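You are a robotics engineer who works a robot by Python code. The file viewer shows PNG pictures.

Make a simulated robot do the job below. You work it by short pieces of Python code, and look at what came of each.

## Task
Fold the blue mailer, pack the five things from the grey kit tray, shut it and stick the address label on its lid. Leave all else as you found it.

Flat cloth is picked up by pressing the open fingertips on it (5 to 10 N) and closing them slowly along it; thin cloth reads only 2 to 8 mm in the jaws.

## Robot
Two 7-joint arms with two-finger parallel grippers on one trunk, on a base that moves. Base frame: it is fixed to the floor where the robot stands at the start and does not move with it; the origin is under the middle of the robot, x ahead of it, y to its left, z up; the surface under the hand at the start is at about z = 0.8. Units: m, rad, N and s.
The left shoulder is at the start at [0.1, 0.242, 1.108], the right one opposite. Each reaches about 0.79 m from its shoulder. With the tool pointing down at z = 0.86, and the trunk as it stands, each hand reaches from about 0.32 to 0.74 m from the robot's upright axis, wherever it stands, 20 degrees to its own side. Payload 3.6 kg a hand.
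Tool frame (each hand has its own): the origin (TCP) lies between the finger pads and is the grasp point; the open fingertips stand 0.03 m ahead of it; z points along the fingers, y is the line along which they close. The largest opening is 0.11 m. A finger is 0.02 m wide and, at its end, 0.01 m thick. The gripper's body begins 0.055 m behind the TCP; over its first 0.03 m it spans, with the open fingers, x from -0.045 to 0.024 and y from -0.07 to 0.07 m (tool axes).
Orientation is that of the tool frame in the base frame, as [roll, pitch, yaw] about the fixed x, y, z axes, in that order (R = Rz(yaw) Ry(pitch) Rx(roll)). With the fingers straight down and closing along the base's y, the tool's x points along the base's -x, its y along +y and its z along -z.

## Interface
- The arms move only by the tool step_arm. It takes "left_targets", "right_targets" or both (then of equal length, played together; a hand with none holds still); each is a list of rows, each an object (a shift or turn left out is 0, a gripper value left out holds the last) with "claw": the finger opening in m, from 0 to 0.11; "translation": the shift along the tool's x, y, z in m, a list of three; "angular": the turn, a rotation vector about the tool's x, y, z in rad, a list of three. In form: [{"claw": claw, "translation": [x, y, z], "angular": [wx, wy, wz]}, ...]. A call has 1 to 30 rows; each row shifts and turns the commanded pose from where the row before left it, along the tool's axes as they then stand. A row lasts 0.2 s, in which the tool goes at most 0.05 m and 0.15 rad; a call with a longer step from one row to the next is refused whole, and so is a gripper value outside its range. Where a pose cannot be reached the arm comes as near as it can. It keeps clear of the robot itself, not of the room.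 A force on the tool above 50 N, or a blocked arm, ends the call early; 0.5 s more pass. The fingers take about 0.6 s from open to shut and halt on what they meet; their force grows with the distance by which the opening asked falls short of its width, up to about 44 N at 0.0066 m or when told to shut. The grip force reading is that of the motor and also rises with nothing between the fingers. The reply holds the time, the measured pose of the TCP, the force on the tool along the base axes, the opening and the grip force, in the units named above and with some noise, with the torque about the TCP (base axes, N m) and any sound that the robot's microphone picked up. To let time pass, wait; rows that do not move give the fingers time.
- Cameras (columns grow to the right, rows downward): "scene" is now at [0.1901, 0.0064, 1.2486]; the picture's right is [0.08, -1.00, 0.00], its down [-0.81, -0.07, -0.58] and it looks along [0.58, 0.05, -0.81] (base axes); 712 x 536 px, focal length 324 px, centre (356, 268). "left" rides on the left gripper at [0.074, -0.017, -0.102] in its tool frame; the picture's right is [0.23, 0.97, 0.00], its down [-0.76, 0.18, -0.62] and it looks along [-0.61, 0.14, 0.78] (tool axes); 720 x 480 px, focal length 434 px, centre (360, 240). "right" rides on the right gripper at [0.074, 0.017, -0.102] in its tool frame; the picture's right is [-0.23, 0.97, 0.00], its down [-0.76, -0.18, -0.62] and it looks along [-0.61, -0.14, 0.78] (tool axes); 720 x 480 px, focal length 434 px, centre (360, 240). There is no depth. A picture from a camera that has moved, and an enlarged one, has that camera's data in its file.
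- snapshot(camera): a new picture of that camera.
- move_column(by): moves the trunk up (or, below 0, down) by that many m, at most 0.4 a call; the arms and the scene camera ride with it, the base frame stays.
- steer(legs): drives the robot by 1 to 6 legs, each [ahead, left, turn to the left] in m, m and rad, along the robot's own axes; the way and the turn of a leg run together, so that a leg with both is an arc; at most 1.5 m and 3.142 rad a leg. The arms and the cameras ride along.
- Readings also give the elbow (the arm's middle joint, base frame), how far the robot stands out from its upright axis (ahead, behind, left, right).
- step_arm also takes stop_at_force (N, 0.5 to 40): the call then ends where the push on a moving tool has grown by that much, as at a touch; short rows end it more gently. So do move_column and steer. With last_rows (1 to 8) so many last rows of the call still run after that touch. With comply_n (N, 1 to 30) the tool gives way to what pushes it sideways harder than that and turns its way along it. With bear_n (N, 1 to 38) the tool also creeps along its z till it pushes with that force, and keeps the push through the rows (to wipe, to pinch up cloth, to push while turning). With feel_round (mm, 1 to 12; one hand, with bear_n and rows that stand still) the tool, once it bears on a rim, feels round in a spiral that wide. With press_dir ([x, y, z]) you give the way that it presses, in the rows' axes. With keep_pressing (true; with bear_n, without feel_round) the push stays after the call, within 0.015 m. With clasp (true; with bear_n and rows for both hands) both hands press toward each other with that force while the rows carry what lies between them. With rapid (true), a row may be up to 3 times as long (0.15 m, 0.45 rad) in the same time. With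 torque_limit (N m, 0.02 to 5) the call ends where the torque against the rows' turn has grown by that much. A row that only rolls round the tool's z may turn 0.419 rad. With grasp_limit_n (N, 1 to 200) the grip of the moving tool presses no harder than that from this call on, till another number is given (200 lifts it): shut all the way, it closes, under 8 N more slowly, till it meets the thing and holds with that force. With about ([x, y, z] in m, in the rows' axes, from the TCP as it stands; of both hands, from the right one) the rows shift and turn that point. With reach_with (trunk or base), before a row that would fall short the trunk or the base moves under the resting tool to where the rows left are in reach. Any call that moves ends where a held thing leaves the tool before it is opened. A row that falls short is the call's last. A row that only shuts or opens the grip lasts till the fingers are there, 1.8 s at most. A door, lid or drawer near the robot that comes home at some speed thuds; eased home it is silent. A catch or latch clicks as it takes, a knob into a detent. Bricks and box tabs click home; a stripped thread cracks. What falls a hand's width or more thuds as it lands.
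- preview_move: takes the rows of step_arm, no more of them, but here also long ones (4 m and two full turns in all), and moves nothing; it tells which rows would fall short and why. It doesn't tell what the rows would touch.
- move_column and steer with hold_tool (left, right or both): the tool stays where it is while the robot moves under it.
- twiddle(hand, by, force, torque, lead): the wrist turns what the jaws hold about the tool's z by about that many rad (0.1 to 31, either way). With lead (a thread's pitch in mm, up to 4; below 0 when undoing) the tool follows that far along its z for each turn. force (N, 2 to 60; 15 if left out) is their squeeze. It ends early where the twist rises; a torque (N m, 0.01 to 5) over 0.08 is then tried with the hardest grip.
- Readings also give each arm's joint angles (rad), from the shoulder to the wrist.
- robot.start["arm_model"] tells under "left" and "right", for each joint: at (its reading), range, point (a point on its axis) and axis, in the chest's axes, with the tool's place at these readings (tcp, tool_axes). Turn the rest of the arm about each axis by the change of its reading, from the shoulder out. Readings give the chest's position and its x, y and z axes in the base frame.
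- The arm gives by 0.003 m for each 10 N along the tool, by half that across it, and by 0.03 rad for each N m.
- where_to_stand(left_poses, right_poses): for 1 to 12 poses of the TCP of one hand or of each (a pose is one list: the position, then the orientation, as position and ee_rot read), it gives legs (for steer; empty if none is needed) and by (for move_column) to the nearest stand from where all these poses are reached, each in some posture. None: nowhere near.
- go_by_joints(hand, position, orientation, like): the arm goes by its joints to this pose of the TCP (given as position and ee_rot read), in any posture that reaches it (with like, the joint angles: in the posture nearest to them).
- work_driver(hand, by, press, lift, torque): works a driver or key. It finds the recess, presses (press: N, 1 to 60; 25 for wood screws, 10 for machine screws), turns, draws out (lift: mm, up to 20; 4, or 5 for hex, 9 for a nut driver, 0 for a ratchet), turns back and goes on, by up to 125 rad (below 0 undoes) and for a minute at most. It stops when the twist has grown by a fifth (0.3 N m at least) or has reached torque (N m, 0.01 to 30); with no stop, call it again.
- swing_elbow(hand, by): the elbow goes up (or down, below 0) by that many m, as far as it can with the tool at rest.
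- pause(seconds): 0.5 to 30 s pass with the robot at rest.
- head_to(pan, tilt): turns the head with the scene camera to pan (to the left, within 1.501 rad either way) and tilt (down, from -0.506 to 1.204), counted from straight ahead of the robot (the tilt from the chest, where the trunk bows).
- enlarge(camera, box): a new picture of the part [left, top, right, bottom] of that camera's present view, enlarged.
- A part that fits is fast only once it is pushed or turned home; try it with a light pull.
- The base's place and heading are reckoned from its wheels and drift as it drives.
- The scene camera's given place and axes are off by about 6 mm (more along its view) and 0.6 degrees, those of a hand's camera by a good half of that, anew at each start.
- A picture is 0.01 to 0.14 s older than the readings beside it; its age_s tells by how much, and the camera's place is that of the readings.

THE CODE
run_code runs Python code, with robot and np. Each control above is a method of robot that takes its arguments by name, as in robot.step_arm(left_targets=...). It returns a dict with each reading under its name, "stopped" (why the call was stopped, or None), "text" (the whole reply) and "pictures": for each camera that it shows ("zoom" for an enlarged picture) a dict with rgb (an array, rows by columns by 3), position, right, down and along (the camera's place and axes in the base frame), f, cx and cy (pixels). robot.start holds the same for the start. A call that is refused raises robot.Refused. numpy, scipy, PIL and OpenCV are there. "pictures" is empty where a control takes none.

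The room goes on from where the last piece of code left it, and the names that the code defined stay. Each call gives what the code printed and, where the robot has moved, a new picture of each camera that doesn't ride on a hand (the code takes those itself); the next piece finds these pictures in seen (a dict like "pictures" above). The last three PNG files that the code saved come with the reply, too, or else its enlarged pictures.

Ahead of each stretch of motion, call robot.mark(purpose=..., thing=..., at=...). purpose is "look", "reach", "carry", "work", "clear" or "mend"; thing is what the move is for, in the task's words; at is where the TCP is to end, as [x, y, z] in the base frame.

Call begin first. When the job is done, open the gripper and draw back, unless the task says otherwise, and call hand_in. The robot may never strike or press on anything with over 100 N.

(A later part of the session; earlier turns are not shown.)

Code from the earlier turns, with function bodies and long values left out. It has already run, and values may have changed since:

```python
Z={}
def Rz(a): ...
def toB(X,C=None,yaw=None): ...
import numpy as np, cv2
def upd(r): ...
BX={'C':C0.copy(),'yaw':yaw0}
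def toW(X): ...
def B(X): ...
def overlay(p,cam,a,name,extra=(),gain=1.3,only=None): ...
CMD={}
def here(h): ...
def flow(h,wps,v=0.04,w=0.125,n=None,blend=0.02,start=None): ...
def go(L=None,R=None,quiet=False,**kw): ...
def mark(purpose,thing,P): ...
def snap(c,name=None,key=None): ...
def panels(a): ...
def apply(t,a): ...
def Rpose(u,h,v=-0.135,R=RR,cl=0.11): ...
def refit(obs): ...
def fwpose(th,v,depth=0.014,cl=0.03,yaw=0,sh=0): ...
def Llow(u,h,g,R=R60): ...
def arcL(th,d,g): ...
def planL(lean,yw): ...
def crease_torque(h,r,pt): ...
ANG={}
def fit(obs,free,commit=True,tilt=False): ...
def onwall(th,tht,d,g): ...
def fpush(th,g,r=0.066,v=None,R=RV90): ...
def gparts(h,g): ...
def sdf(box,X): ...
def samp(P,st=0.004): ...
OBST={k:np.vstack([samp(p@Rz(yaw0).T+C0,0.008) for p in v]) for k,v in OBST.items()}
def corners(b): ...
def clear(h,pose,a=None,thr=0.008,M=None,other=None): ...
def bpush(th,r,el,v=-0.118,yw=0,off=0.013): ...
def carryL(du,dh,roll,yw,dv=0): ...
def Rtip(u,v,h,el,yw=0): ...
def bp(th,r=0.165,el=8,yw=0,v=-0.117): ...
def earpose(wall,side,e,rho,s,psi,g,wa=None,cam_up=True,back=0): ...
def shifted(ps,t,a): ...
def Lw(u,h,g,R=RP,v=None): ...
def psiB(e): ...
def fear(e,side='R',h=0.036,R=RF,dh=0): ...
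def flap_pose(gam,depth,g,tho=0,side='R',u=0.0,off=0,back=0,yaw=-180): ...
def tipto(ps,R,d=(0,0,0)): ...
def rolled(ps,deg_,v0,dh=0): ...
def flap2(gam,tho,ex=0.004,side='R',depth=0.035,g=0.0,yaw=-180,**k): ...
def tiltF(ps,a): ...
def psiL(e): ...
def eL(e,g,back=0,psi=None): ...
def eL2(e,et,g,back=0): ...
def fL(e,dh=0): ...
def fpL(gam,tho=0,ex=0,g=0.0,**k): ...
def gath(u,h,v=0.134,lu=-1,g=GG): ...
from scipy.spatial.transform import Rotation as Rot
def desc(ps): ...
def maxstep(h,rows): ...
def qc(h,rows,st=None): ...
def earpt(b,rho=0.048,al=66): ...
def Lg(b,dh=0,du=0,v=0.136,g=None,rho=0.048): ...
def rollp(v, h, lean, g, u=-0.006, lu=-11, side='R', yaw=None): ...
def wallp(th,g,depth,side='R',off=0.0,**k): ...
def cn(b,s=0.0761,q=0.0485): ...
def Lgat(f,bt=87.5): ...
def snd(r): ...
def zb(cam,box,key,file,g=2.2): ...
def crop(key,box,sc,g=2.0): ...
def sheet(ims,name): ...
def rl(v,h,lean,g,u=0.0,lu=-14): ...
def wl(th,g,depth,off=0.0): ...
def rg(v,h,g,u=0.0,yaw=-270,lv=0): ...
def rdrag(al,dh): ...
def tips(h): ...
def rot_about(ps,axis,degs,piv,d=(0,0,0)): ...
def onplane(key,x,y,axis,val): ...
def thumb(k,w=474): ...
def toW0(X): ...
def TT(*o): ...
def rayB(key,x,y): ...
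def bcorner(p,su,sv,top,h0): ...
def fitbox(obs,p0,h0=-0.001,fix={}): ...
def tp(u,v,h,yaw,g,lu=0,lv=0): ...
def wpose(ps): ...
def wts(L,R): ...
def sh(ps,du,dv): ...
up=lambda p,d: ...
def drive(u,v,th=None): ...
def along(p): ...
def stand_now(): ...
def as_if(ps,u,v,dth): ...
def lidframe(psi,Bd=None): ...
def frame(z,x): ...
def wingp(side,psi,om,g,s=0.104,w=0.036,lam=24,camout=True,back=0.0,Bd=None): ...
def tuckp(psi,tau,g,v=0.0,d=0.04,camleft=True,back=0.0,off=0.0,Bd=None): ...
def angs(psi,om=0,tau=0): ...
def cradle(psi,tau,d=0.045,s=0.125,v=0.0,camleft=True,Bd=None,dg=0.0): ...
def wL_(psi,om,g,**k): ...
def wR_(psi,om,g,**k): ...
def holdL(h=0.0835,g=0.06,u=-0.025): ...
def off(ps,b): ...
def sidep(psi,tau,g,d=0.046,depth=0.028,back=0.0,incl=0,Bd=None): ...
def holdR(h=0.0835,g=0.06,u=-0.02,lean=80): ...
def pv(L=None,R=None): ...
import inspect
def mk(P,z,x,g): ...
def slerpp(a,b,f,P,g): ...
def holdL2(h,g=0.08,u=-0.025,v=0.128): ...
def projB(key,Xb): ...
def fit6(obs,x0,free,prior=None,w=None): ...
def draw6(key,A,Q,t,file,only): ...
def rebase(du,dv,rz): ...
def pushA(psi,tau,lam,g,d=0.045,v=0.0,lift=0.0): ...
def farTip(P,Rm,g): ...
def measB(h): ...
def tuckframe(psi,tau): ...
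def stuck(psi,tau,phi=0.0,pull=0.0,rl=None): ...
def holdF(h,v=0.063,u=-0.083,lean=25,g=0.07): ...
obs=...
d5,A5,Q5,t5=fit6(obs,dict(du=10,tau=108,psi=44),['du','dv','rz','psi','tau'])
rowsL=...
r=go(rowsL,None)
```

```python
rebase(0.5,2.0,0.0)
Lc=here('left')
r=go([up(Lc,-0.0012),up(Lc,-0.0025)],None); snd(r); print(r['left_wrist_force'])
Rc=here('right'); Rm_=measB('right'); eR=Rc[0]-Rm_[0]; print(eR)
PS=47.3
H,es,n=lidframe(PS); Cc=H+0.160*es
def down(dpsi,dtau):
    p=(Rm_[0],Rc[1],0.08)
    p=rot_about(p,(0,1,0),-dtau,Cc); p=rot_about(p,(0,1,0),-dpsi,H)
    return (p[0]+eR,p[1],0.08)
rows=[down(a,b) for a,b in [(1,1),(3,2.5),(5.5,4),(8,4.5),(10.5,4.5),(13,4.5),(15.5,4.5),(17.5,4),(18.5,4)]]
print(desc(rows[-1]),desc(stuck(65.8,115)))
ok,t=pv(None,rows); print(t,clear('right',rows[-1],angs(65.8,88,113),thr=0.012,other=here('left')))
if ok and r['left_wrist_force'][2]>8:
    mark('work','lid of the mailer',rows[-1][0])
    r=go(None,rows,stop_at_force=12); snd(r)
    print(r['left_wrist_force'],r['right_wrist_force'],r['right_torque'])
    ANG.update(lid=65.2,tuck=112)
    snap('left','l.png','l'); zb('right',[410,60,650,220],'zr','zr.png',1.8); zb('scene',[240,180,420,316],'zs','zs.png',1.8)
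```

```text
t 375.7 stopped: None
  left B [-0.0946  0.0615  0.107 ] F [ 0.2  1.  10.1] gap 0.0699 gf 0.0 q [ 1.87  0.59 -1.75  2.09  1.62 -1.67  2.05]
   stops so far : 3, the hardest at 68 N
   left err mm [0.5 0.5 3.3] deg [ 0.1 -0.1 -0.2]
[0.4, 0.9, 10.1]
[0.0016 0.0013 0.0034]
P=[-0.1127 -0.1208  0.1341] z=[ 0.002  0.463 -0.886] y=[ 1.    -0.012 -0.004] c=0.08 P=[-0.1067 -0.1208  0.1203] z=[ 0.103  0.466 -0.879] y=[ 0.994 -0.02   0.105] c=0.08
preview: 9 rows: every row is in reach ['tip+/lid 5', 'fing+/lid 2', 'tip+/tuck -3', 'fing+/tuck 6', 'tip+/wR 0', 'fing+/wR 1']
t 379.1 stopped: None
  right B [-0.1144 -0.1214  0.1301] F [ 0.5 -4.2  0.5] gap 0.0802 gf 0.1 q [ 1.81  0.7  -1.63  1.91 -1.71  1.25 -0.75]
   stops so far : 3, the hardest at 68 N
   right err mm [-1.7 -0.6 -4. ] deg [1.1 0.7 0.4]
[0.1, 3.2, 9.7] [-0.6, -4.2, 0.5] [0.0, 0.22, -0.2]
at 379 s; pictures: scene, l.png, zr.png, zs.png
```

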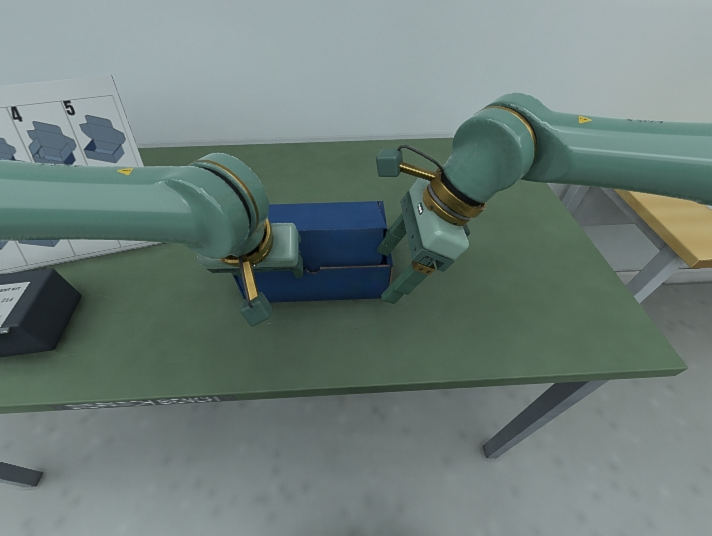

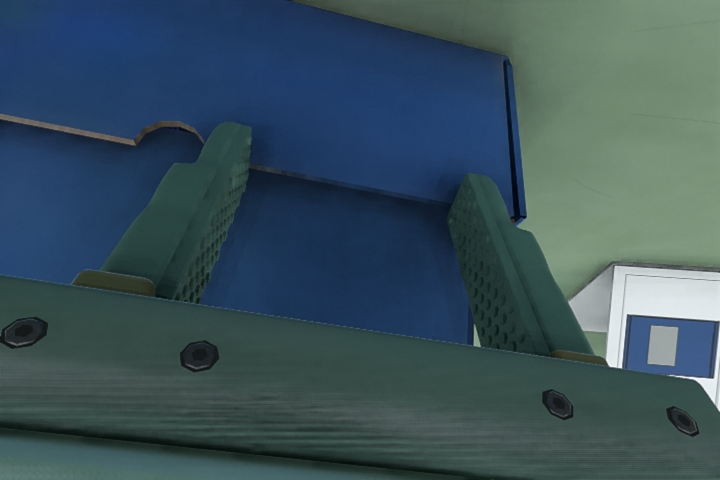

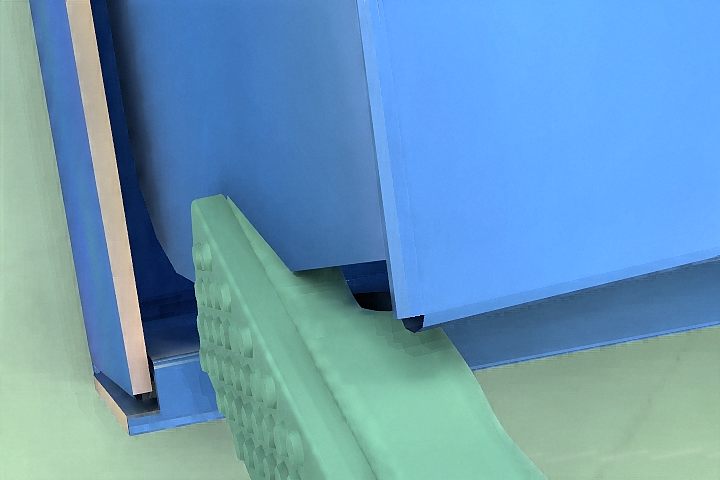

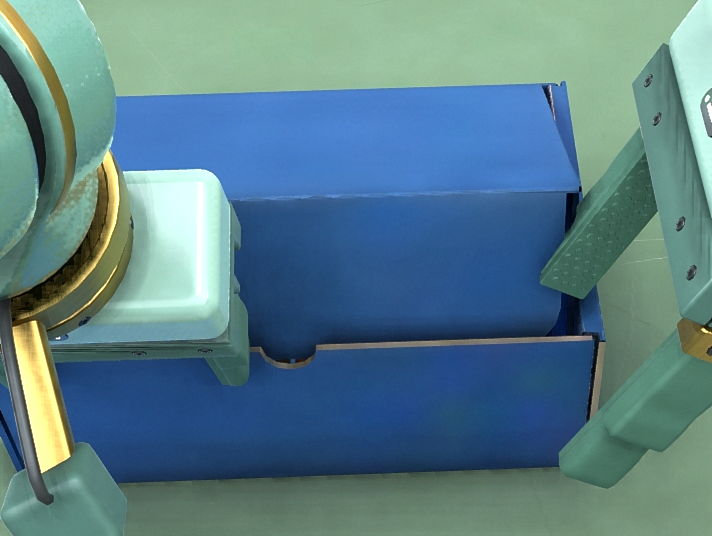

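```python
Rc=here('right'); Rm_=measB('right'); eR=Rc[0]-Rm_[0]
def pry(phi,dpsi,pull):
    p=(Rm_[0],Rc[1],0.08); piv=p[0]+p[1]@np.array([0.012,0.048,-0.011])
    p=rot_about(p,Rc[1][:,1],-phi,piv); p=rot_about(p,(0,1,0),-dpsi,H)
    return (p[0]+eR+np.array([0,-pull,0]),p[1],0.08)
rows=[pry(*a) for a in [(0.5,0.8,0.001),(2,1.6,0.002),(4.5,2.0,0.002),(7,2,0.002),(9.5,2,0.002),(12,2,0.002)]]
p=rows[-1]; print(desc(p),np.round(p[0]-eR+p[1]@np.array([0.01,0.044,0.03]),4),np.round(p[0]-eR+p[1]@np.array([-0.01,0.044,0.03]),4))
ok,t=pv(None,rows); print(t,clear('left',here('left'),angs(68,88,112),thr=0.012,other=pry(25,2,0.002)))
if ok:
    mark('mend','tuck flap of the mailer',rows[-1][0])
    r=go(None,rows,torque_limit=2.5); snd(r)
    print(r['left_wrist_force'],r['left_torque'],r['right_wrist_force'],r['right_torque'])
    zb('right',[410,60,650,220],'zr','zr.png',1.8); zb('scene',[240,180,420,316],'zs','zs.png',1.8)
```

```text
P=[-0.1143 -0.1258  0.1287] z=[ 0.033  0.269 -0.963] y=[ 0.999 -0.012  0.031] c=0.08 [-0.0711 -0.109   0.099 ] [-0.0711 -0.1283  0.0936]
preview: 6 rows: every row is in reach ['tip+/F -3', 'tip-/F -3', 'tip+/tuck 7', 'tip-/tuck 8', 'tip+/iL 10']
t 380.9 stopped: None
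  right B [-0.1186 -0.1265  0.1245] F [-2.9 -0.8 -0.1] gap 0.0798 gf 0.0 q [ 1.94  0.61 -1.75  1.91 -1.81  1.36 -0.68]
   stops so far : 3, the hardest at 68 N
   right err mm [-4.3 -0.7 -4.2] deg [1.2 0.5 0.5]
[0.3, -1.9, 7.8] [-0.17, -0.08, 0.02] [-3.0, 0.0, -0.1] [0.03, 0.05, 0.03]
at 381 s; pictures: scene, zr.png, zs.png
```

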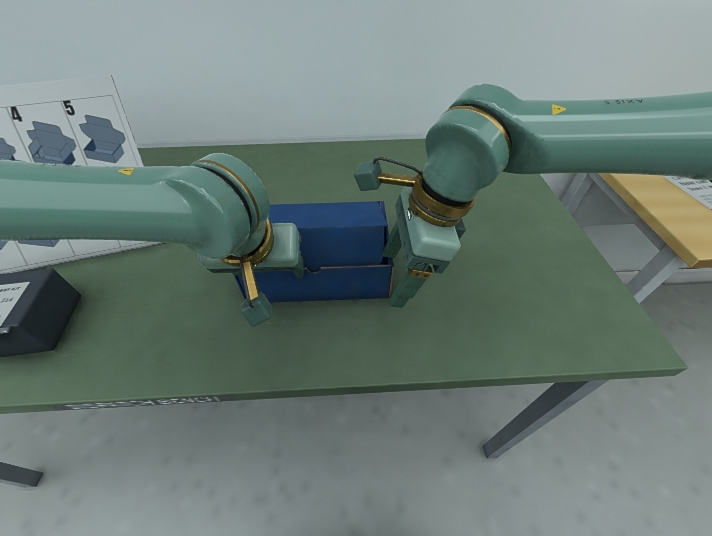

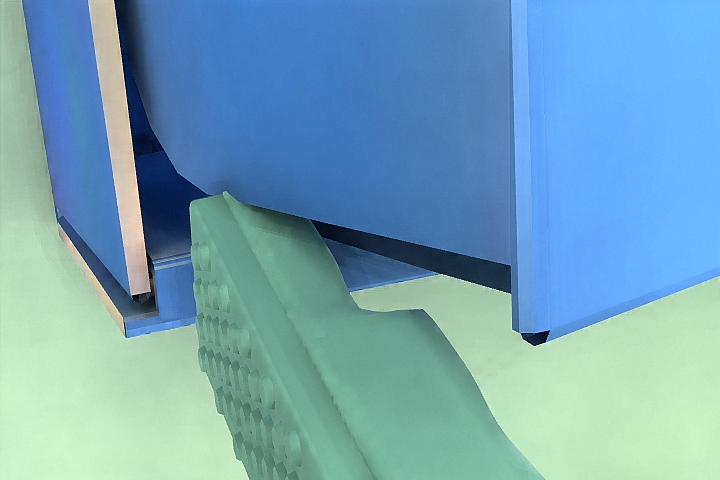

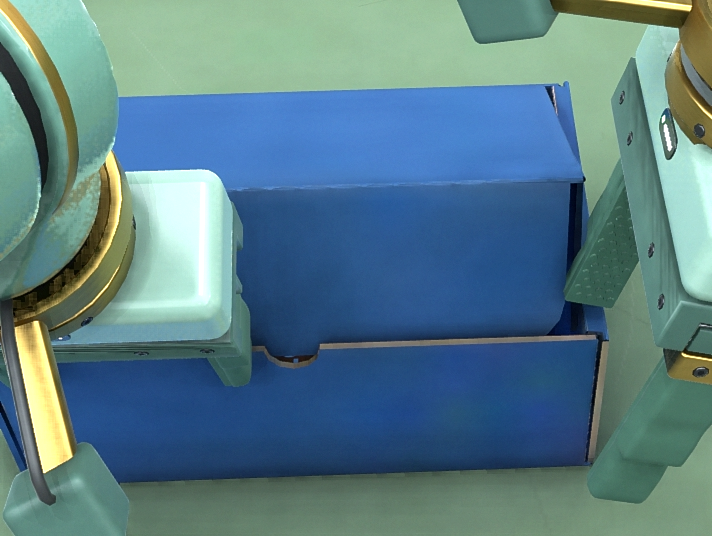

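```python
snap('left','l.png','l')
obs=[('zr',533,330,'lid',2),('zr',127,335,'oR',2),('zr',150,292,'F',2),('zs',583,179,'lid',2),('zs',597,338,'F',2),('zs',586,464,'F',3),('zs',608,340,'oR',2),('zs',567,83,'oR',1),
     ('zr',150,130,'tuck',3),('zr',205,192,'tuck',4),('zs',562,315,'tuck',4)]
d5,A5,Q5,t5=fit6(obs,dict(tau=108,psi=64),['du','dv','dh','rz','psi','tau'])
print(np.round(panels(A5)['tuck'],4))
for pt in [(293,357)]:
    for uu in (-0.068,-0.072,-0.076): print(uu,np.round(onplane('zs',*pt,0,uu),4))
print('wall top',np.round(onplane('zs',330,343,0,-0.0795),4))
zb('scene',[290,250,340,288],'zs2','zs2.png',2.0)
zb('right',[400,0,560,160],'zr2','zr2.png',1.8)
```

```text
{'du': -3.7, 'dv': -3.0, 'dh': 7.3, 'rz': 0.2, 'psi': 65.0, 'tau': 106.5}
[[1.6, 2.0], [0.7, 2.4], [0.1, 2.2], [0.7, -0.1], [-0.3, 0.5], [-2.0, 1.9], [0.4, 0.8], [-0.2, -2.5], [0.7, -6.0], [-0.6, -0.9], [-0.8, 3.2]]
[[-0.0626  0.1075  0.1485]
 [-0.0724  0.1065  0.0836]
 [-0.074   0.0955  0.0728]
 [-0.074  -0.0955  0.0728]
 [-0.0724 -0.1065  0.0836]
 [-0.0626 -0.1075  0.1485]]
-0.068 [-0.068   0.0009  0.0636]
-0.072 [-0.072   0.0002  0.0682]
-0.076 [-0.076  -0.0005  0.0727]
wall top [-0.0795 -0.0163  0.0841]
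at 381 s; pictures: l.png, zs2.png, zr2.png
```

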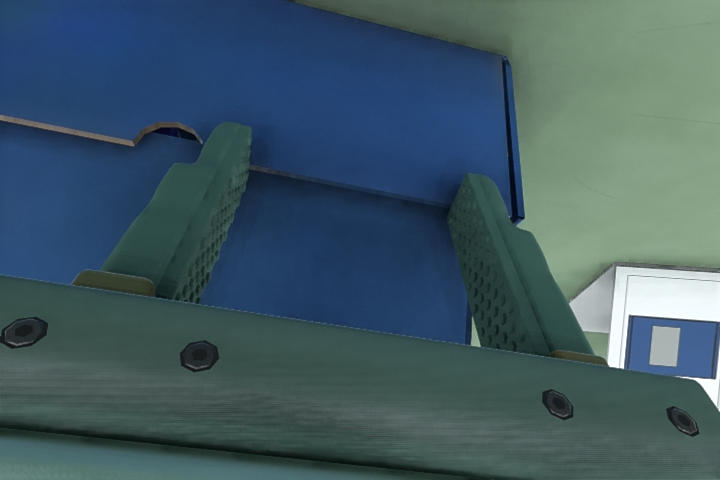

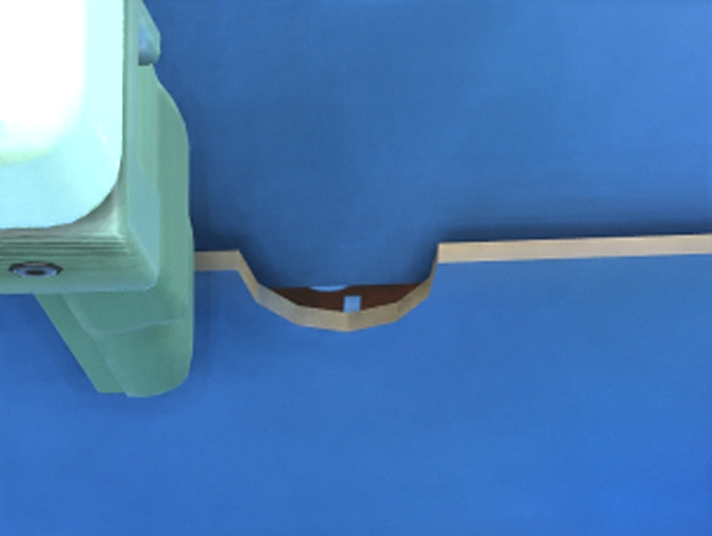

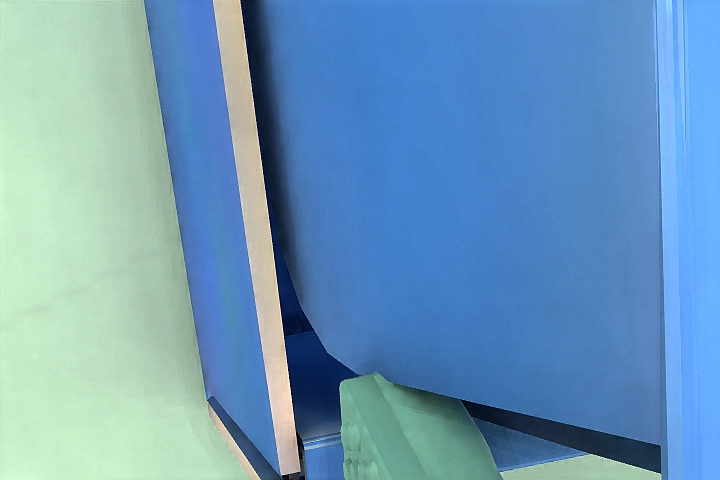

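```python
Rc=here('right')
sh=lambda p,d:(p[0]+np.array(d),p[1],p[2])
rows=[sh(Rc,(-0.0005,-0.002,0)),sh(Rc,(-0.002,-0.006,0)),sh(Rc,(-0.004,-0.014,0.001)),sh(Rc,(-0.004,-0.022,0.003))]
mark('clear','tuck flap of the mailer',rows[-1][0])
r=go(None,rows,stop_at_force=10); snd(r)
print(r['left_wrist_force'],r['right_wrist_force'],r['right_torque'])
snap('right','r.png','r'); zb('scene',[240,180,420,316],'zs','zs.png',1.8)
```

```text
t 383.2 stopped: None
  right B [-0.119  -0.1492  0.126 ] F [ 0.4  0.5 -0.6] gap 0.08 gf 0.0 q [ 1.95  0.68 -1.75  1.94 -1.81  1.37 -0.72]
   stops so far : 3, the hardest at 68 N
   right err mm [-0.7 -1.4 -5.8] deg [1.1 0.4 0.4]
[-2.1, -0.3, 9.9] [0.5, 0.4, -0.6] [0.02, -0.01, 0.01]
at 383 s; pictures: scene, r.png, zs.png
```

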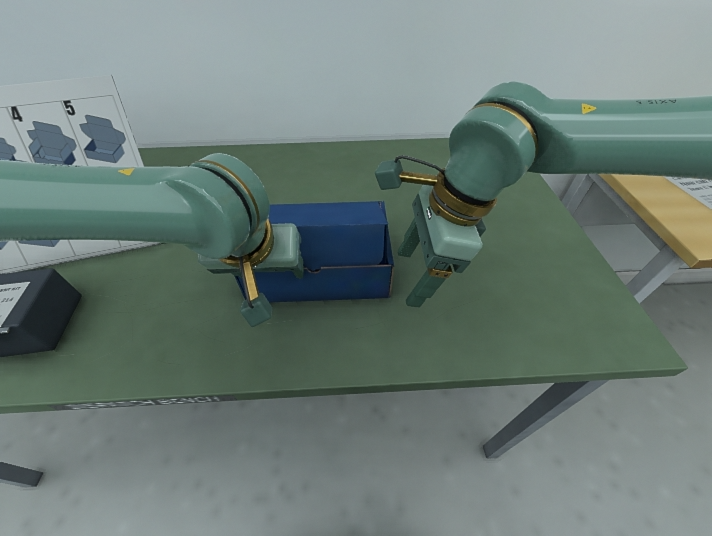

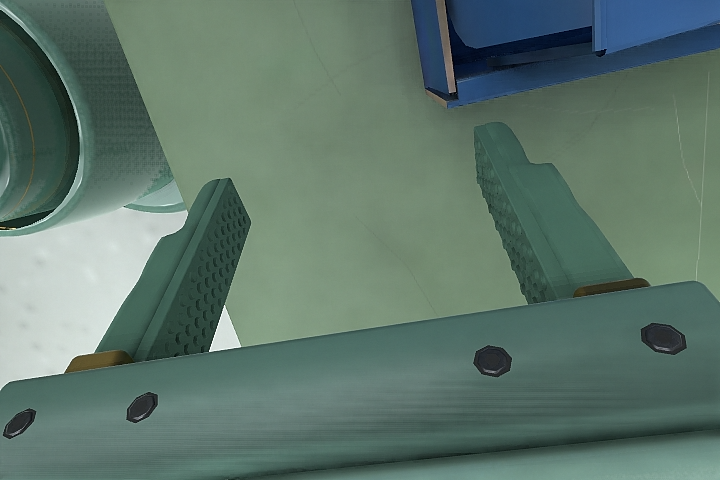

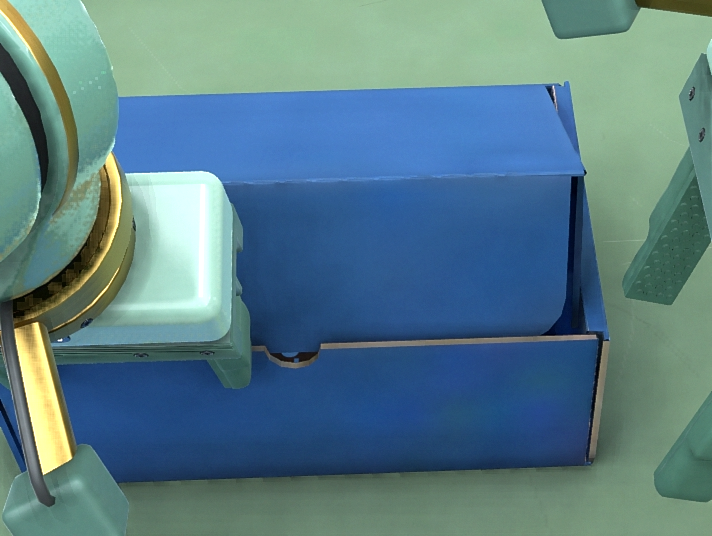

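```python
o=np.array(toB(np.zeros(3))); Mx=np.column_stack([np.array(toB(e))-o for e in np.eye(3)])
fromB=lambda X: np.linalg.solve(Mx,np.array(X)-o)
LABW=np.array([fromB([a,b,0.074]) for a,b in [(-0.1456,0.428),(-0.139,0.352),(-0.025,0.362),(-0.031,0.439)]])
print(np.round(LABW,4)); print(np.round(B(LABW),4))
print(stand_now(),BX)
print({k:(np.round(B(v).min(0),3).tolist(),np.round(B(v).max(0),3).tolist()) for k,v in OBST.items()})
from PIL import Image
for k in ('lab1','cardlab'):
    Image.fromarray(Z[k]['rgb']).save(k+'.png')
```

```text
[[-0.0518  0.4505  0.2822]
 [-0.0637  0.3751  0.2822]
 [ 0.0494  0.3574  0.2822]
 [ 0.0621  0.4335  0.2822]]
[[-0.7431  0.4948 -0.5204]
 [-0.7356  0.4188 -0.5204]
 [-0.6217  0.4301 -0.5204]
 [-0.6286  0.5071 -0.5204]]
(array([-0.601 , -0.0493]), np.float64(0.015859877559829927)) {'C': array([ 0.5426, -0.2156,  0.8026]), 'yaw': np.float64(-0.2548598775598299)}
{'printer': ([-0.157, 0.402, 0.002], [-0.05, 0.539, 0.074]), 'card': ([-0.023, 0.298, 0.002], [0.261, 0.75, 0.252])}
at 383 s; pictures: lab1.png, cardlab.png
```

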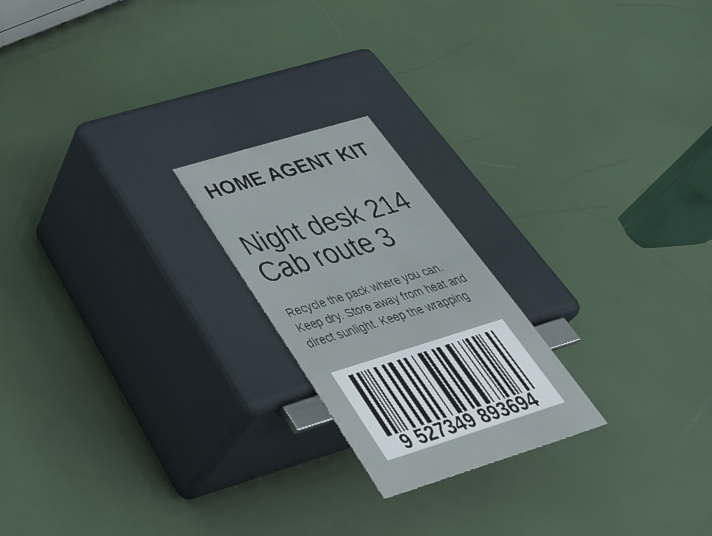

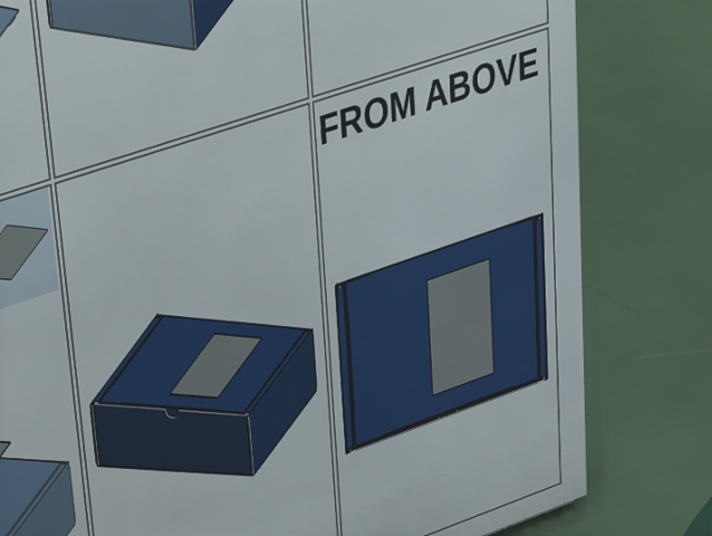

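```python
import types
mine={'C0','T0','t0','Q0','H','es','n','A','N','F','T','P0','P1','m','c','a','b','o','Mx','X','Pn','Q','t','s','p','q','d6','out','pt','Rw','Pm','Rm','Pb','Rb','ax','piv','bs','rel','pre','fin','res','obs','Cc','PS','sh','down','rows','roll','back','cr','f','k','v','w','i','h'}
for nm,fn in list(globals().items()):
    if isinstance(fn,types.FunctionType) and fn.__globals__ is globals():
        import dis
        used={ins.argval for ins in dis.get_instructions(fn) if ins.opname=='LOAD_GLOBAL'}
        if used&mine: print(nm,used&mine)
def labpose(org,yaw_lab,alpha,beta,g,camleft,dv=0.0,bite=0.015,back=0.0):
    a=np.radians(yaw_lab); ex=np.array([np.cos(a),np.sin(a),0]); ey=np.array([-np.sin(a),np.cos(a),0])
    al=a+np.radians(alpha); be=np.radians(beta)
    z=np.array([np.cos(al)*np.cos(be),np.sin(al)*np.cos(be),-np.sin(be)]); lf=np.array([-np.sin(al),np.cos(al),0])
    tip=np.array(org)+ex*bite+ey*dv
    return (tip-(0.03+back)*z,frame(z,lf if camleft else -lf),g)
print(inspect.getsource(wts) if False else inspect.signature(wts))
def W6(p):
    return list(map(float,toW(p[0])))+list(map(float,Rot.from_matrix(Rz(BX['yaw'])@p[1]).as_euler('xyz')))
LO=(-0.192,0.458,0.074); LD=(-0.0575,-0.0205,0.10)
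for al in (0,-25):
  for be in (15,30):
    for cl in (True,False):
        ps=[labpose(LO,5.7,al,be,0,cl,back=0.04),labpose(LO,5.7,al,be,0,cl),labpose(LD,0,al,be,0,cl),labpose(LD,0,al,be,0,cl,back=0.04)]
        x=robot.where_to_stand(left_poses=[W6(p) for p in ps]); y=robot.where_to_stand(left_poses=[W6(p) for p in ps[:2]]); z=robot.where_to_stand(left_poses=[W6(p) for p in ps[2:]])
        print(al,be,cl,'both',x.get('legs'),x.get('by'),'| pick',y.get('legs'),y.get('by'),'| place',z.get('legs'),z.get('by'))
```

```text
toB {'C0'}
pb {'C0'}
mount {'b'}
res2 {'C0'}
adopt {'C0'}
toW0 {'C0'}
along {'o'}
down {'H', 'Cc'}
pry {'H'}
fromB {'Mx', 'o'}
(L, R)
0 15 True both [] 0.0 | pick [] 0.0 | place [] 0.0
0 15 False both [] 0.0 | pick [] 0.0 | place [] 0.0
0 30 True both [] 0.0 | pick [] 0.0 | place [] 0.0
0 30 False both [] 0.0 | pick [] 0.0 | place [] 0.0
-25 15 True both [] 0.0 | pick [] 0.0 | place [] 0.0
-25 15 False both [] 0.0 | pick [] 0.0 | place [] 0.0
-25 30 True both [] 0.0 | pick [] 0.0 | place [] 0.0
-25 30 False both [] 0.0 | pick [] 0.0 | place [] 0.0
at 383 s; pictures: scene
```

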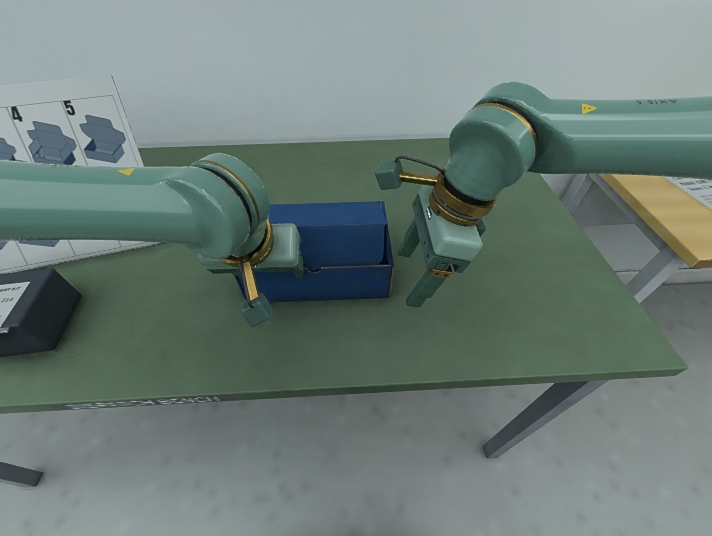

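```python
Lc=here('left')
ret=sh(Lc,(-0.02,0.0,0.01))
for al in (-15,0,15):
  for be in (15,30):
    for cl in (True,False):
        pre_=labpose(LO,5.7,al,be,0.04,cl,back=0.035); pk=labpose(LO,5.7,al,be,0,cl)
        mid=slerpp(ret,pre_,0.5,(-0.16,0.27,0.17),0.04)
        pl=labpose(LD,0,al,be,0,cl)
        path=[ret,mid,pre_,pk,sh(pk,(-0.02,0,0.03)),slerpp(pk,pl,0.3,(-0.16,0.3,0.17),0),up(pl,0.05),pl,labpose(LD,0,al,be,0,cl,back=0.04)]
        ok,t=pv(path,None); print(al,be,cl,ok,t[17:230])
```

```text
-15 15 True False left hand would fall short: row 2, 3, 4, 5, 6, 7 (row 2: joint 4 at its end (1 is at the shoulder); short by 0.092 m and 0.384 rad; another posture of the arm reaches the last pose; with reach_with the robot looks
-15 15 False False left hand would fall short: row 6, 7, 8, 9 (row 6: joint 4 at its end (1 is at the shoulder); short by 0.008 m and 0.0 rad; another posture of the arm reaches the last pose; with reach_with the robot looks for a p
-15 30 True False left hand would fall short: row 2, 3, 4, 5, 6, 7 (row 2: joint 4 at its end (1 is at the shoulder); short by 0.071 m and 0.262 rad; another posture of the arm reaches the last pose; with reach_with the robot looks
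-15 30 False False left hand would fall short: row 6, 7, 8, 9 (row 6: joint 4 at its end (1 is at the shoulder); short by 0.012 m and 0.0 rad; another posture of the arm reaches the last pose; with reach_with the robot looks for a p
0 15 True False left hand would fall short: row 2, 3, 4, 5, 6, 7 (row 2: joint 4 at its end (1 is at the shoulder); short by 0.076 m and 0.279 rad; another posture of the arm reaches the last pose; with reach_with the robot looks
0 15 False False left hand would fall short: row 2, 3, 4, 5, 6, 7, 8, 9 (row 2: joint 4 at its end (1 is at the shoulder); short by 0.085 m and 0.349 rad; another posture of the arm reaches the last pose; with reach_with the robot
0 30 True False left hand would fall short: row 2, 3, 4, 5, 6, 7 (row 2: joint 4 at its end (1 is at the shoulder); short by 0.05 m and 0.192 rad; another posture of the arm reaches the last pose; with reach_with the robot looks 
0 30 False False left hand would fall short: row 2, 3, 6, 7, 8, 9 (row 2: joint 4 at its end (1 is at the shoulder); short by 0.05 m and 0.192 rad; another posture of the arm reaches the last pose; with reach_with the robot looks 
15 15 True False left hand would fall short: row 2, 3, 4, 5, 6, 7 (row 2: joint 4 at its end (1 is at the shoulder); short by 0.056 m and 0.192 rad; another posture of the arm reaches the last pose; with reach_with the robot looks
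15 15 False False left hand would fall short: row 2, 3, 4, 5, 6, 7 (row 2: joint 4 at its end (1 is at the shoulder); short by 0.102 m and 0.454 rad; another posture of the arm reaches the last pose; with reach_with the robot looks
15 30 True False left hand would fall short: row 2, 3, 4, 5, 6, 7 (row 2: joint 4 at its end (1 is at the shoulder); short by 0.029 m and 0.087 rad; another posture of the arm reaches the last pose; with reach_with the robot looks
15 30 False False left hand would fall short: row 2, 3, 4, 5, 6, 7, 9 (row 2: joint 4 at its end (1 is at the shoulder); short by 0.078 m and 0.349 rad; another posture of the arm reaches the last pose; with reach_with the robot lo
at 383 s; pictures: scene
```

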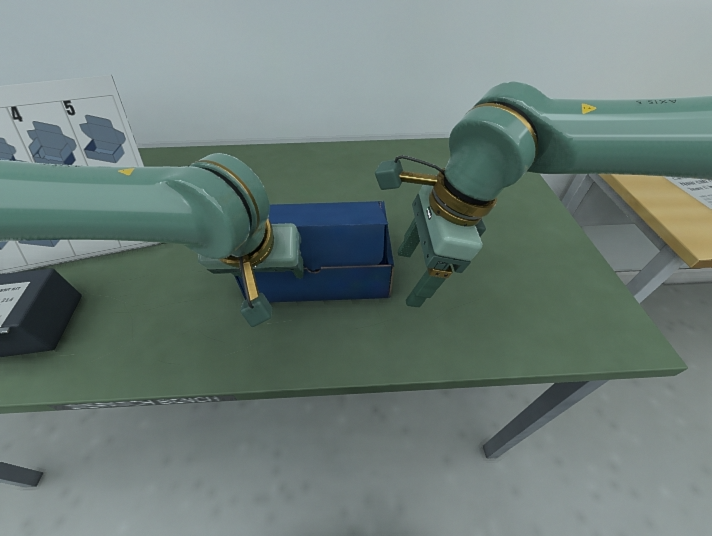

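```python
def shift_all(path,d): return [sh(p,d) for p in path]
def labpath(al,be,cl):
    pre_=labpose(LO,5.7,al,be,0.04,cl,back=0.035); pk=labpose(LO,5.7,al,be,0,cl)
    mid=slerpp(ret,pre_,0.5,(-0.15,0.27,0.17),0.04); pl=labpose(LD,0,al,be,0,cl)
    return [ret,mid,pre_,pk,sh(pk,(-0.02,0,0.03)),slerpp(pk,pl,0.3,(-0.14,0.3,0.15),0),up(pl,0.04),pl,labpose(LD,0,al,be,0,cl,back=0.04)]
for name,d in [('up.15',(0.02,0,-0.15)),('up.22',(0.03,0,-0.22)),('back.12',(0.12,0,0)),('back.12 left.1',(0.12,-0.1,0))]:
  for al in (-15,0):
    for cl in (True,False):
        ok,t=pv(shift_all(labpath(al,18,cl),d),None); print(name,al,cl,ok,t[17:170])
```

```text
up.15 -15 True True every row is in reach
up.15 -15 False True every row is in reach
up.15 0 True True every row is in reach
up.15 0 False True every row is in reach
up.22 -15 True True every row is in reach
up.22 -15 False True every row is in reach
up.22 0 True True every row is in reach
up.22 0 False True every row is in reach
back.12 -15 True True every row is in reach
back.12 -15 False False left hand would fall short: row 7, 8 (row 7: joint 3, 5 at its end (1 is at the shoulder); short by 0.071 m and 0.017 rad; another posture of the arm rea
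back.12 0 True True every row is in reach
back.12 0 False False left hand would fall short: row 4, 6, 7, 8, 9 (row 4: joint 3, 7 at its end (1 is at the shoulder); short by 0.033 m and 0.0 rad; another posture of the 
back.12 left.1 -15 True True every row is in reach
back.12 left.1 -15 False True every row is in reach
back.12 left.1 0 True False left hand would fall short: row 7, 8, 9 (row 7: the arm would meet the other arm; short by 0.027 m and 0.0 rad; the last pose is in reach with the trunk 
back.12 left.1 0 False False left hand would fall short: row 7, 8, 9 (row 7: the arm would meet the other arm; short by 0.033 m and 0.0 rad; the last pose is in reach with the trunk
at 383 s; pictures: scene
```

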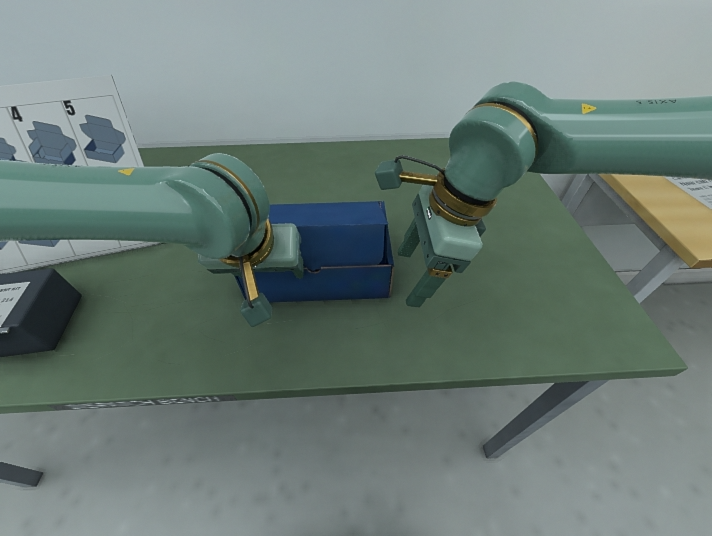

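```python
def pressR(u,v,h,g=0.0,lu=0.0,lv=3.0):
    z=np.array([np.sin(np.radians(lu)),np.sin(np.radians(lv)),-1.0]); z/=np.linalg.norm(z)
    return (np.array([u,v,h])-0.03*z,frame(z,np.array([0,1.0,0])),g)
Rc=here('right'); Lc=here('left')
wa=pressR(-0.098,-0.152,0.165,0.045,lv=12); wb=pressR(-0.060,-0.110,0.188,0.012,lv=8); wc=pressR(-0.0385,-0.072,0.172,0.0)
rowsR=flow('right',[wa,wb,wc],v=0.03,w=0.1)
nfree=len(rowsR)
rowsR+=[pressR(-0.0385,-0.07,0.160),pressR(-0.0395,-0.07,0.152),pressR(-0.041,-0.07,0.147)]
rowsL=[Lc]*len(rowsR)
rowsR+=[rowsR[-1]]*3
rowsL+=[sh(Lc,(-0.002,0,0.004)),sh(Lc,(-0.012,0,0.008)),sh(Lc,(-0.028,0,0.014))]
rowsR=qc('right',rowsR)
ok,t=pv(rowsL,rowsR); print(len(rowsR),t)
bad=[]
for ps_ in (60,64):
    for i,p in enumerate(rowsR[:nfree]):
        cl=clear('right',p,angs(ps_,88,105),thr=0.006,other=Lc)
        if cl: bad.append((ps_,i,cl))
print(bad); print(clear('right',rowsR[-1],angs(66,88,105),thr=0.015,other=Lc))
if ok and not bad:
    mark('reach','lid of the mailer',rowsR[-1][0])
    r=go(rowsL,rowsR); snd(r)
    print(r['left_wrist_force'],r['right_wrist_force'])
    snap('left','l.png','l'); zb('scene',[240,180,420,316],'zs','zs.png',1.8)
```

```text
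13 preview: 13 rows: every row is in reach
[]
['tip+/lid 10', 'tip-/lid 5', 'tip-/tuck 11']
t 386.2 stopped: None
  left B [-0.1231  0.0632  0.1154] F [-0.7 -0.3 -0.2] gap 0.0699 gf 0.1 q [ 1.91  0.61 -1.76  2.19  1.66 -1.71  2.14]
  right B [-0.0438 -0.0708  0.1722] F [ 0.1 -0.3  2.8] gap 0.0 gf 34.1 q [ 2.07  0.2  -1.82  1.34 -1.73  1.68 -1.  ]
   stops so far : 3, the hardest at 68 N
   left err mm [ 0.1  2.2 -2.2] deg [ 0.1  0.3 -0.3]
   right err mm [-2.8  0.7 -4.8] deg [1.1 0.6 0.7]
[-0.7, -0.1, -0.2] [0.0, -0.3, 2.8]
at 386 s; pictures: scene, l.png, zs.png
```

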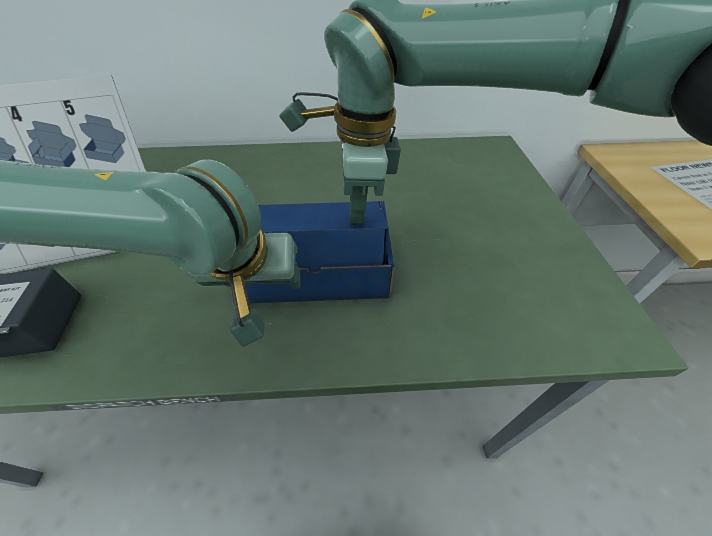

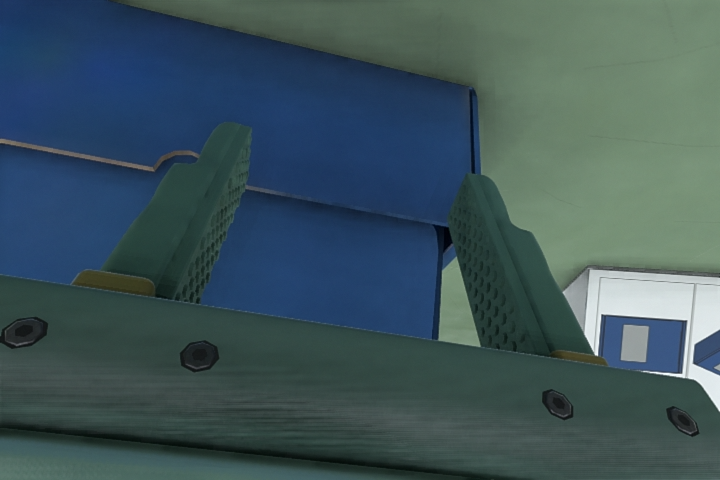

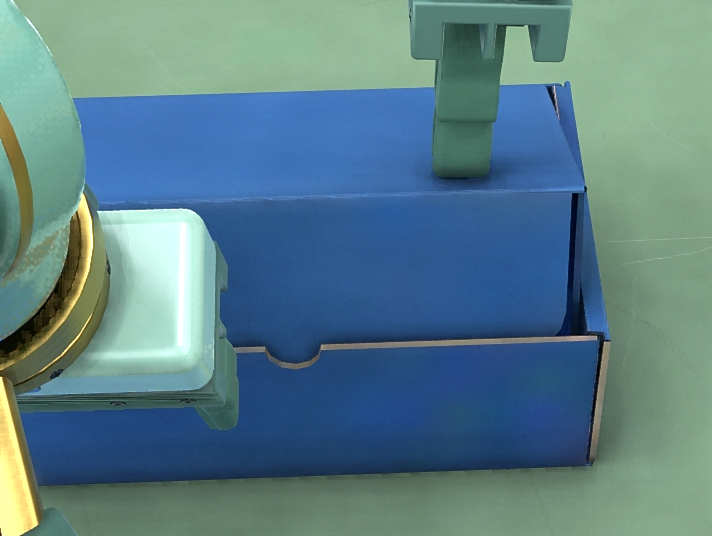

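```python
def arcR(psi):
    p=np.radians(psi); return pressR(0.0807-0.149*np.sin(p)+0.003*np.cos(p)+0.0135,-0.07,0.0815+0.149*np.cos(p)+0.003*np.sin(p)+0.003)
print(np.round(arcR(66.3)[0],4),np.round(here('right')[0],4))
rows=[arcR(p) for p in (68.5,71.5,75,78.5,82,85,87.5,89,90,90.7)]
mark('work','lid of the mailer',rows[-1][0])
r=go(None,rows,stop_at_force=12); snd(r)
print(r['right_wrist_force'],tips('right'))
snap('left','l.png','l'); snap('right','r.png','r'); zb('scene',[240,180,420,316],'zs','zs.png',1.8)
```

```text
[-0.041  -0.0716  0.1771] [-0.041  -0.0716  0.177 ]
t 389.5 stopped: None
  right B [-0.0563 -0.0708  0.1121] F [ 1.7 -0.7  3. ] gap 0.0 gf 34.1 q [ 1.96  0.22 -1.84  1.43 -1.79  1.56 -0.88]
   stops so far : 3, the hardest at 68 N
   right err mm [-1.4  0.8 -3.6] deg [1.1 0.5 0.7]
[1.5, -1.1, 3.0] [array([-0.0548, -0.07  ,  0.0857]), array([-0.0548, -0.07  ,  0.0857])]
at 389 s; pictures: scene, l.png, r.png, zs.png
```

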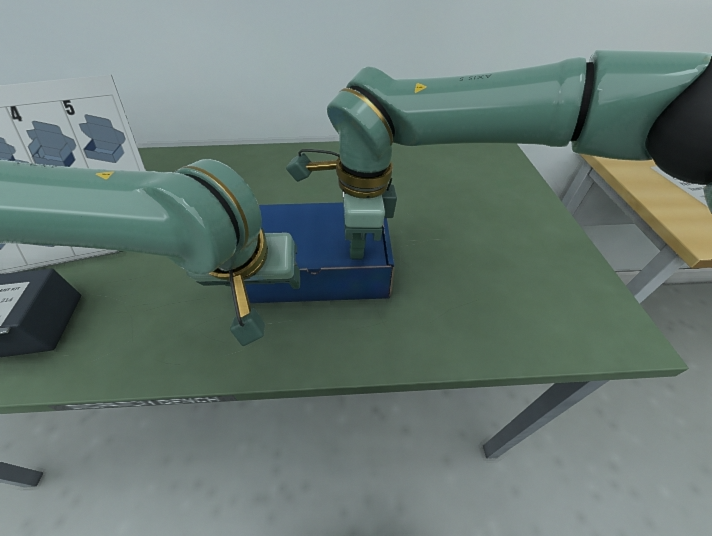

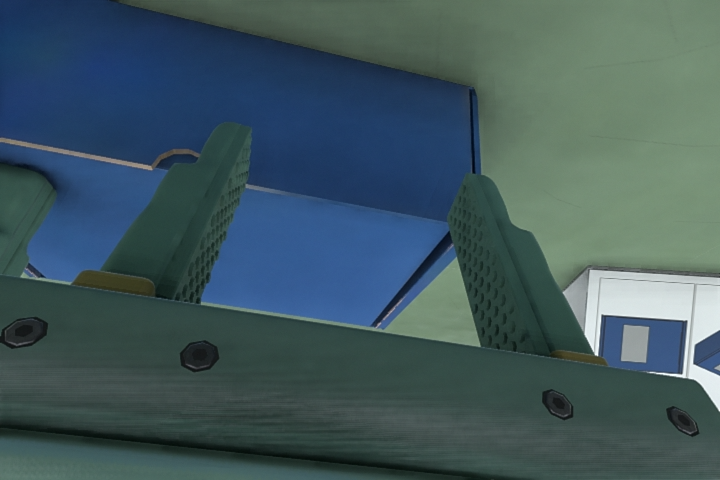

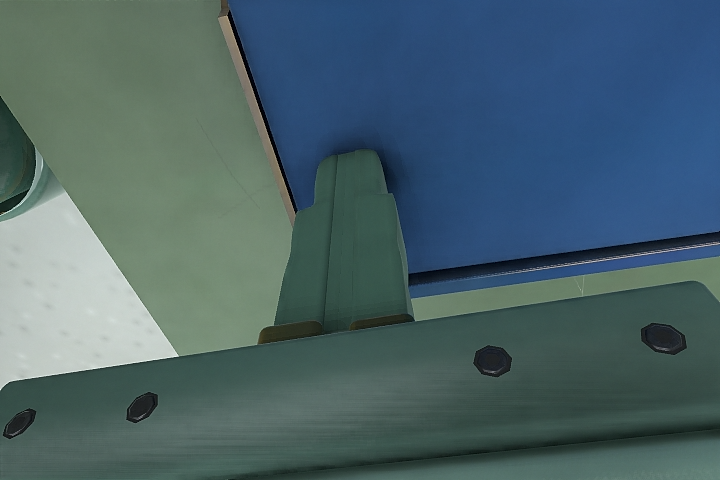

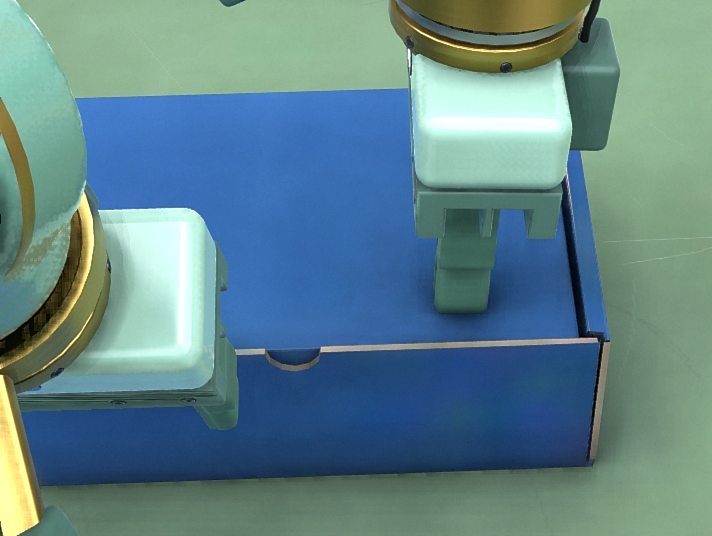

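```python
Rc=here('right')
rows=[up(Rc,-d) for d in (0.0015,0.003,0.0045,0.006)]
r=go(None,rows,stop_at_force=7); snd(r)
print(r['right_wrist_force'],tips('right'),B(np.array(r['right_position'])))
zb('scene',[240,180,420,316],'zs','zs.png',1.8)
```

```text
t 391.1 stopped: stopped in row 4 (right hand): the force on the tool changed by as much as was asked; the commanded pose now lies on the row's line, as far along as the tool got
  right B [-0.056  -0.069   0.1098] F [-1.   0.4  1.9] gap 0.0 gf 34.1 q [ 1.96  0.22 -1.84  1.43 -1.79  1.56 -0.88]
   stops so far : 3, the hardest at 68 N
   stopped in row 4 (right hand) : the force on the tool changed by as much as was asked; the commanded pose now lies on the row's line, as far along as the tool got
   right err mm [-1.2  2.5  0.2] deg [1.  0.3 0.8]
[-0.9, 0.6, 1.9] [array([-0.0562, -0.0669,  0.0799]), array([-0.0562, -0.0669,  0.0799])] [-0.0565 -0.0694  0.1099]
at 391 s; pictures: scene, zs.png
```

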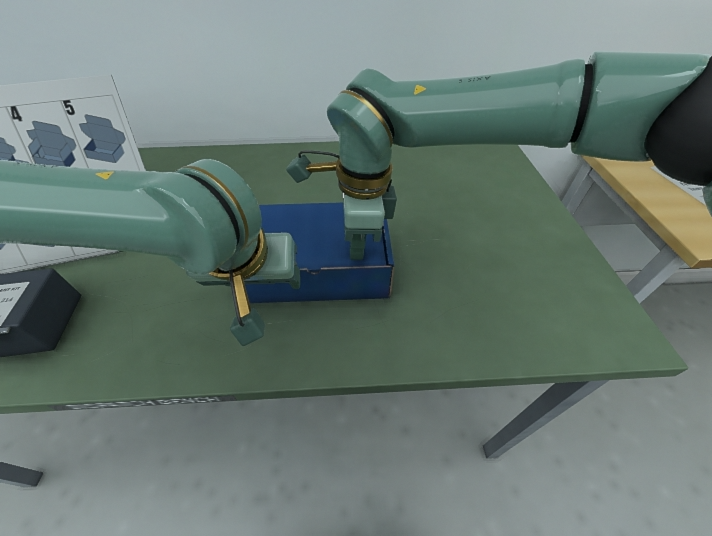

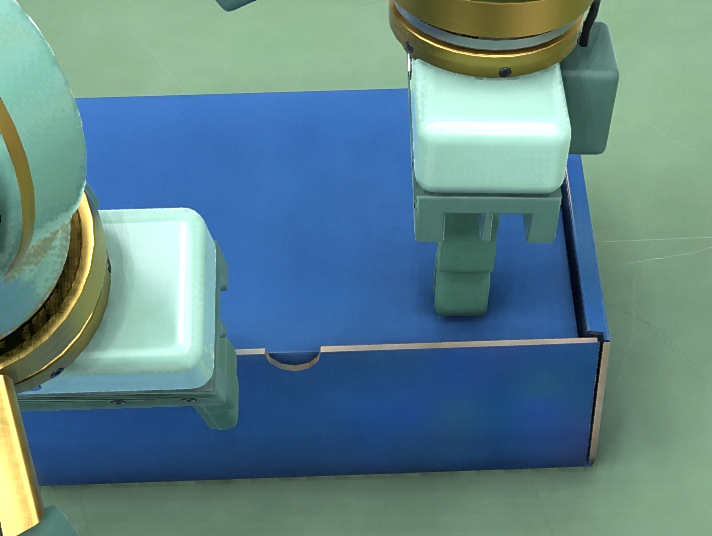

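```python
mark('clear','lid of the mailer',here('right')[0]+np.array([0,0,0.15]))
r=robot.move_column(by=0.15); print(r['stopped']); 
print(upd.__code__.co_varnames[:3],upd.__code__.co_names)
upd(r); CMD.pop('left',None); CMD.pop('right',None)
print(desc(here('left')),desc(here('right')))
print([l for l in r['text'].split('\n') if any(k in l for k in ('chest','trunk','robot x','joint ang','head'))])
snap('left','l.png','l')
```

```text
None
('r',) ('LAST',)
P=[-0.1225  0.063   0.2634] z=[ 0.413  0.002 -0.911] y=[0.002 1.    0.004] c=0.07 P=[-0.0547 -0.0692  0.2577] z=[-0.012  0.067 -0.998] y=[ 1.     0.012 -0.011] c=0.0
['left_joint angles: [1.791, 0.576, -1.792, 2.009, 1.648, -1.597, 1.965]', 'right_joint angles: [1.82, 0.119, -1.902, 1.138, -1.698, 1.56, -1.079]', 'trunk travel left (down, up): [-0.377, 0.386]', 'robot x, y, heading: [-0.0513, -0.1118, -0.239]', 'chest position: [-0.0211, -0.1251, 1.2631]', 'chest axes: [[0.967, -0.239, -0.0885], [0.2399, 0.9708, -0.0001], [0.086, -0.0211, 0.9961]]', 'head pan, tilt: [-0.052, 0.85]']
at 393 s; pictures: scene, l.png
```

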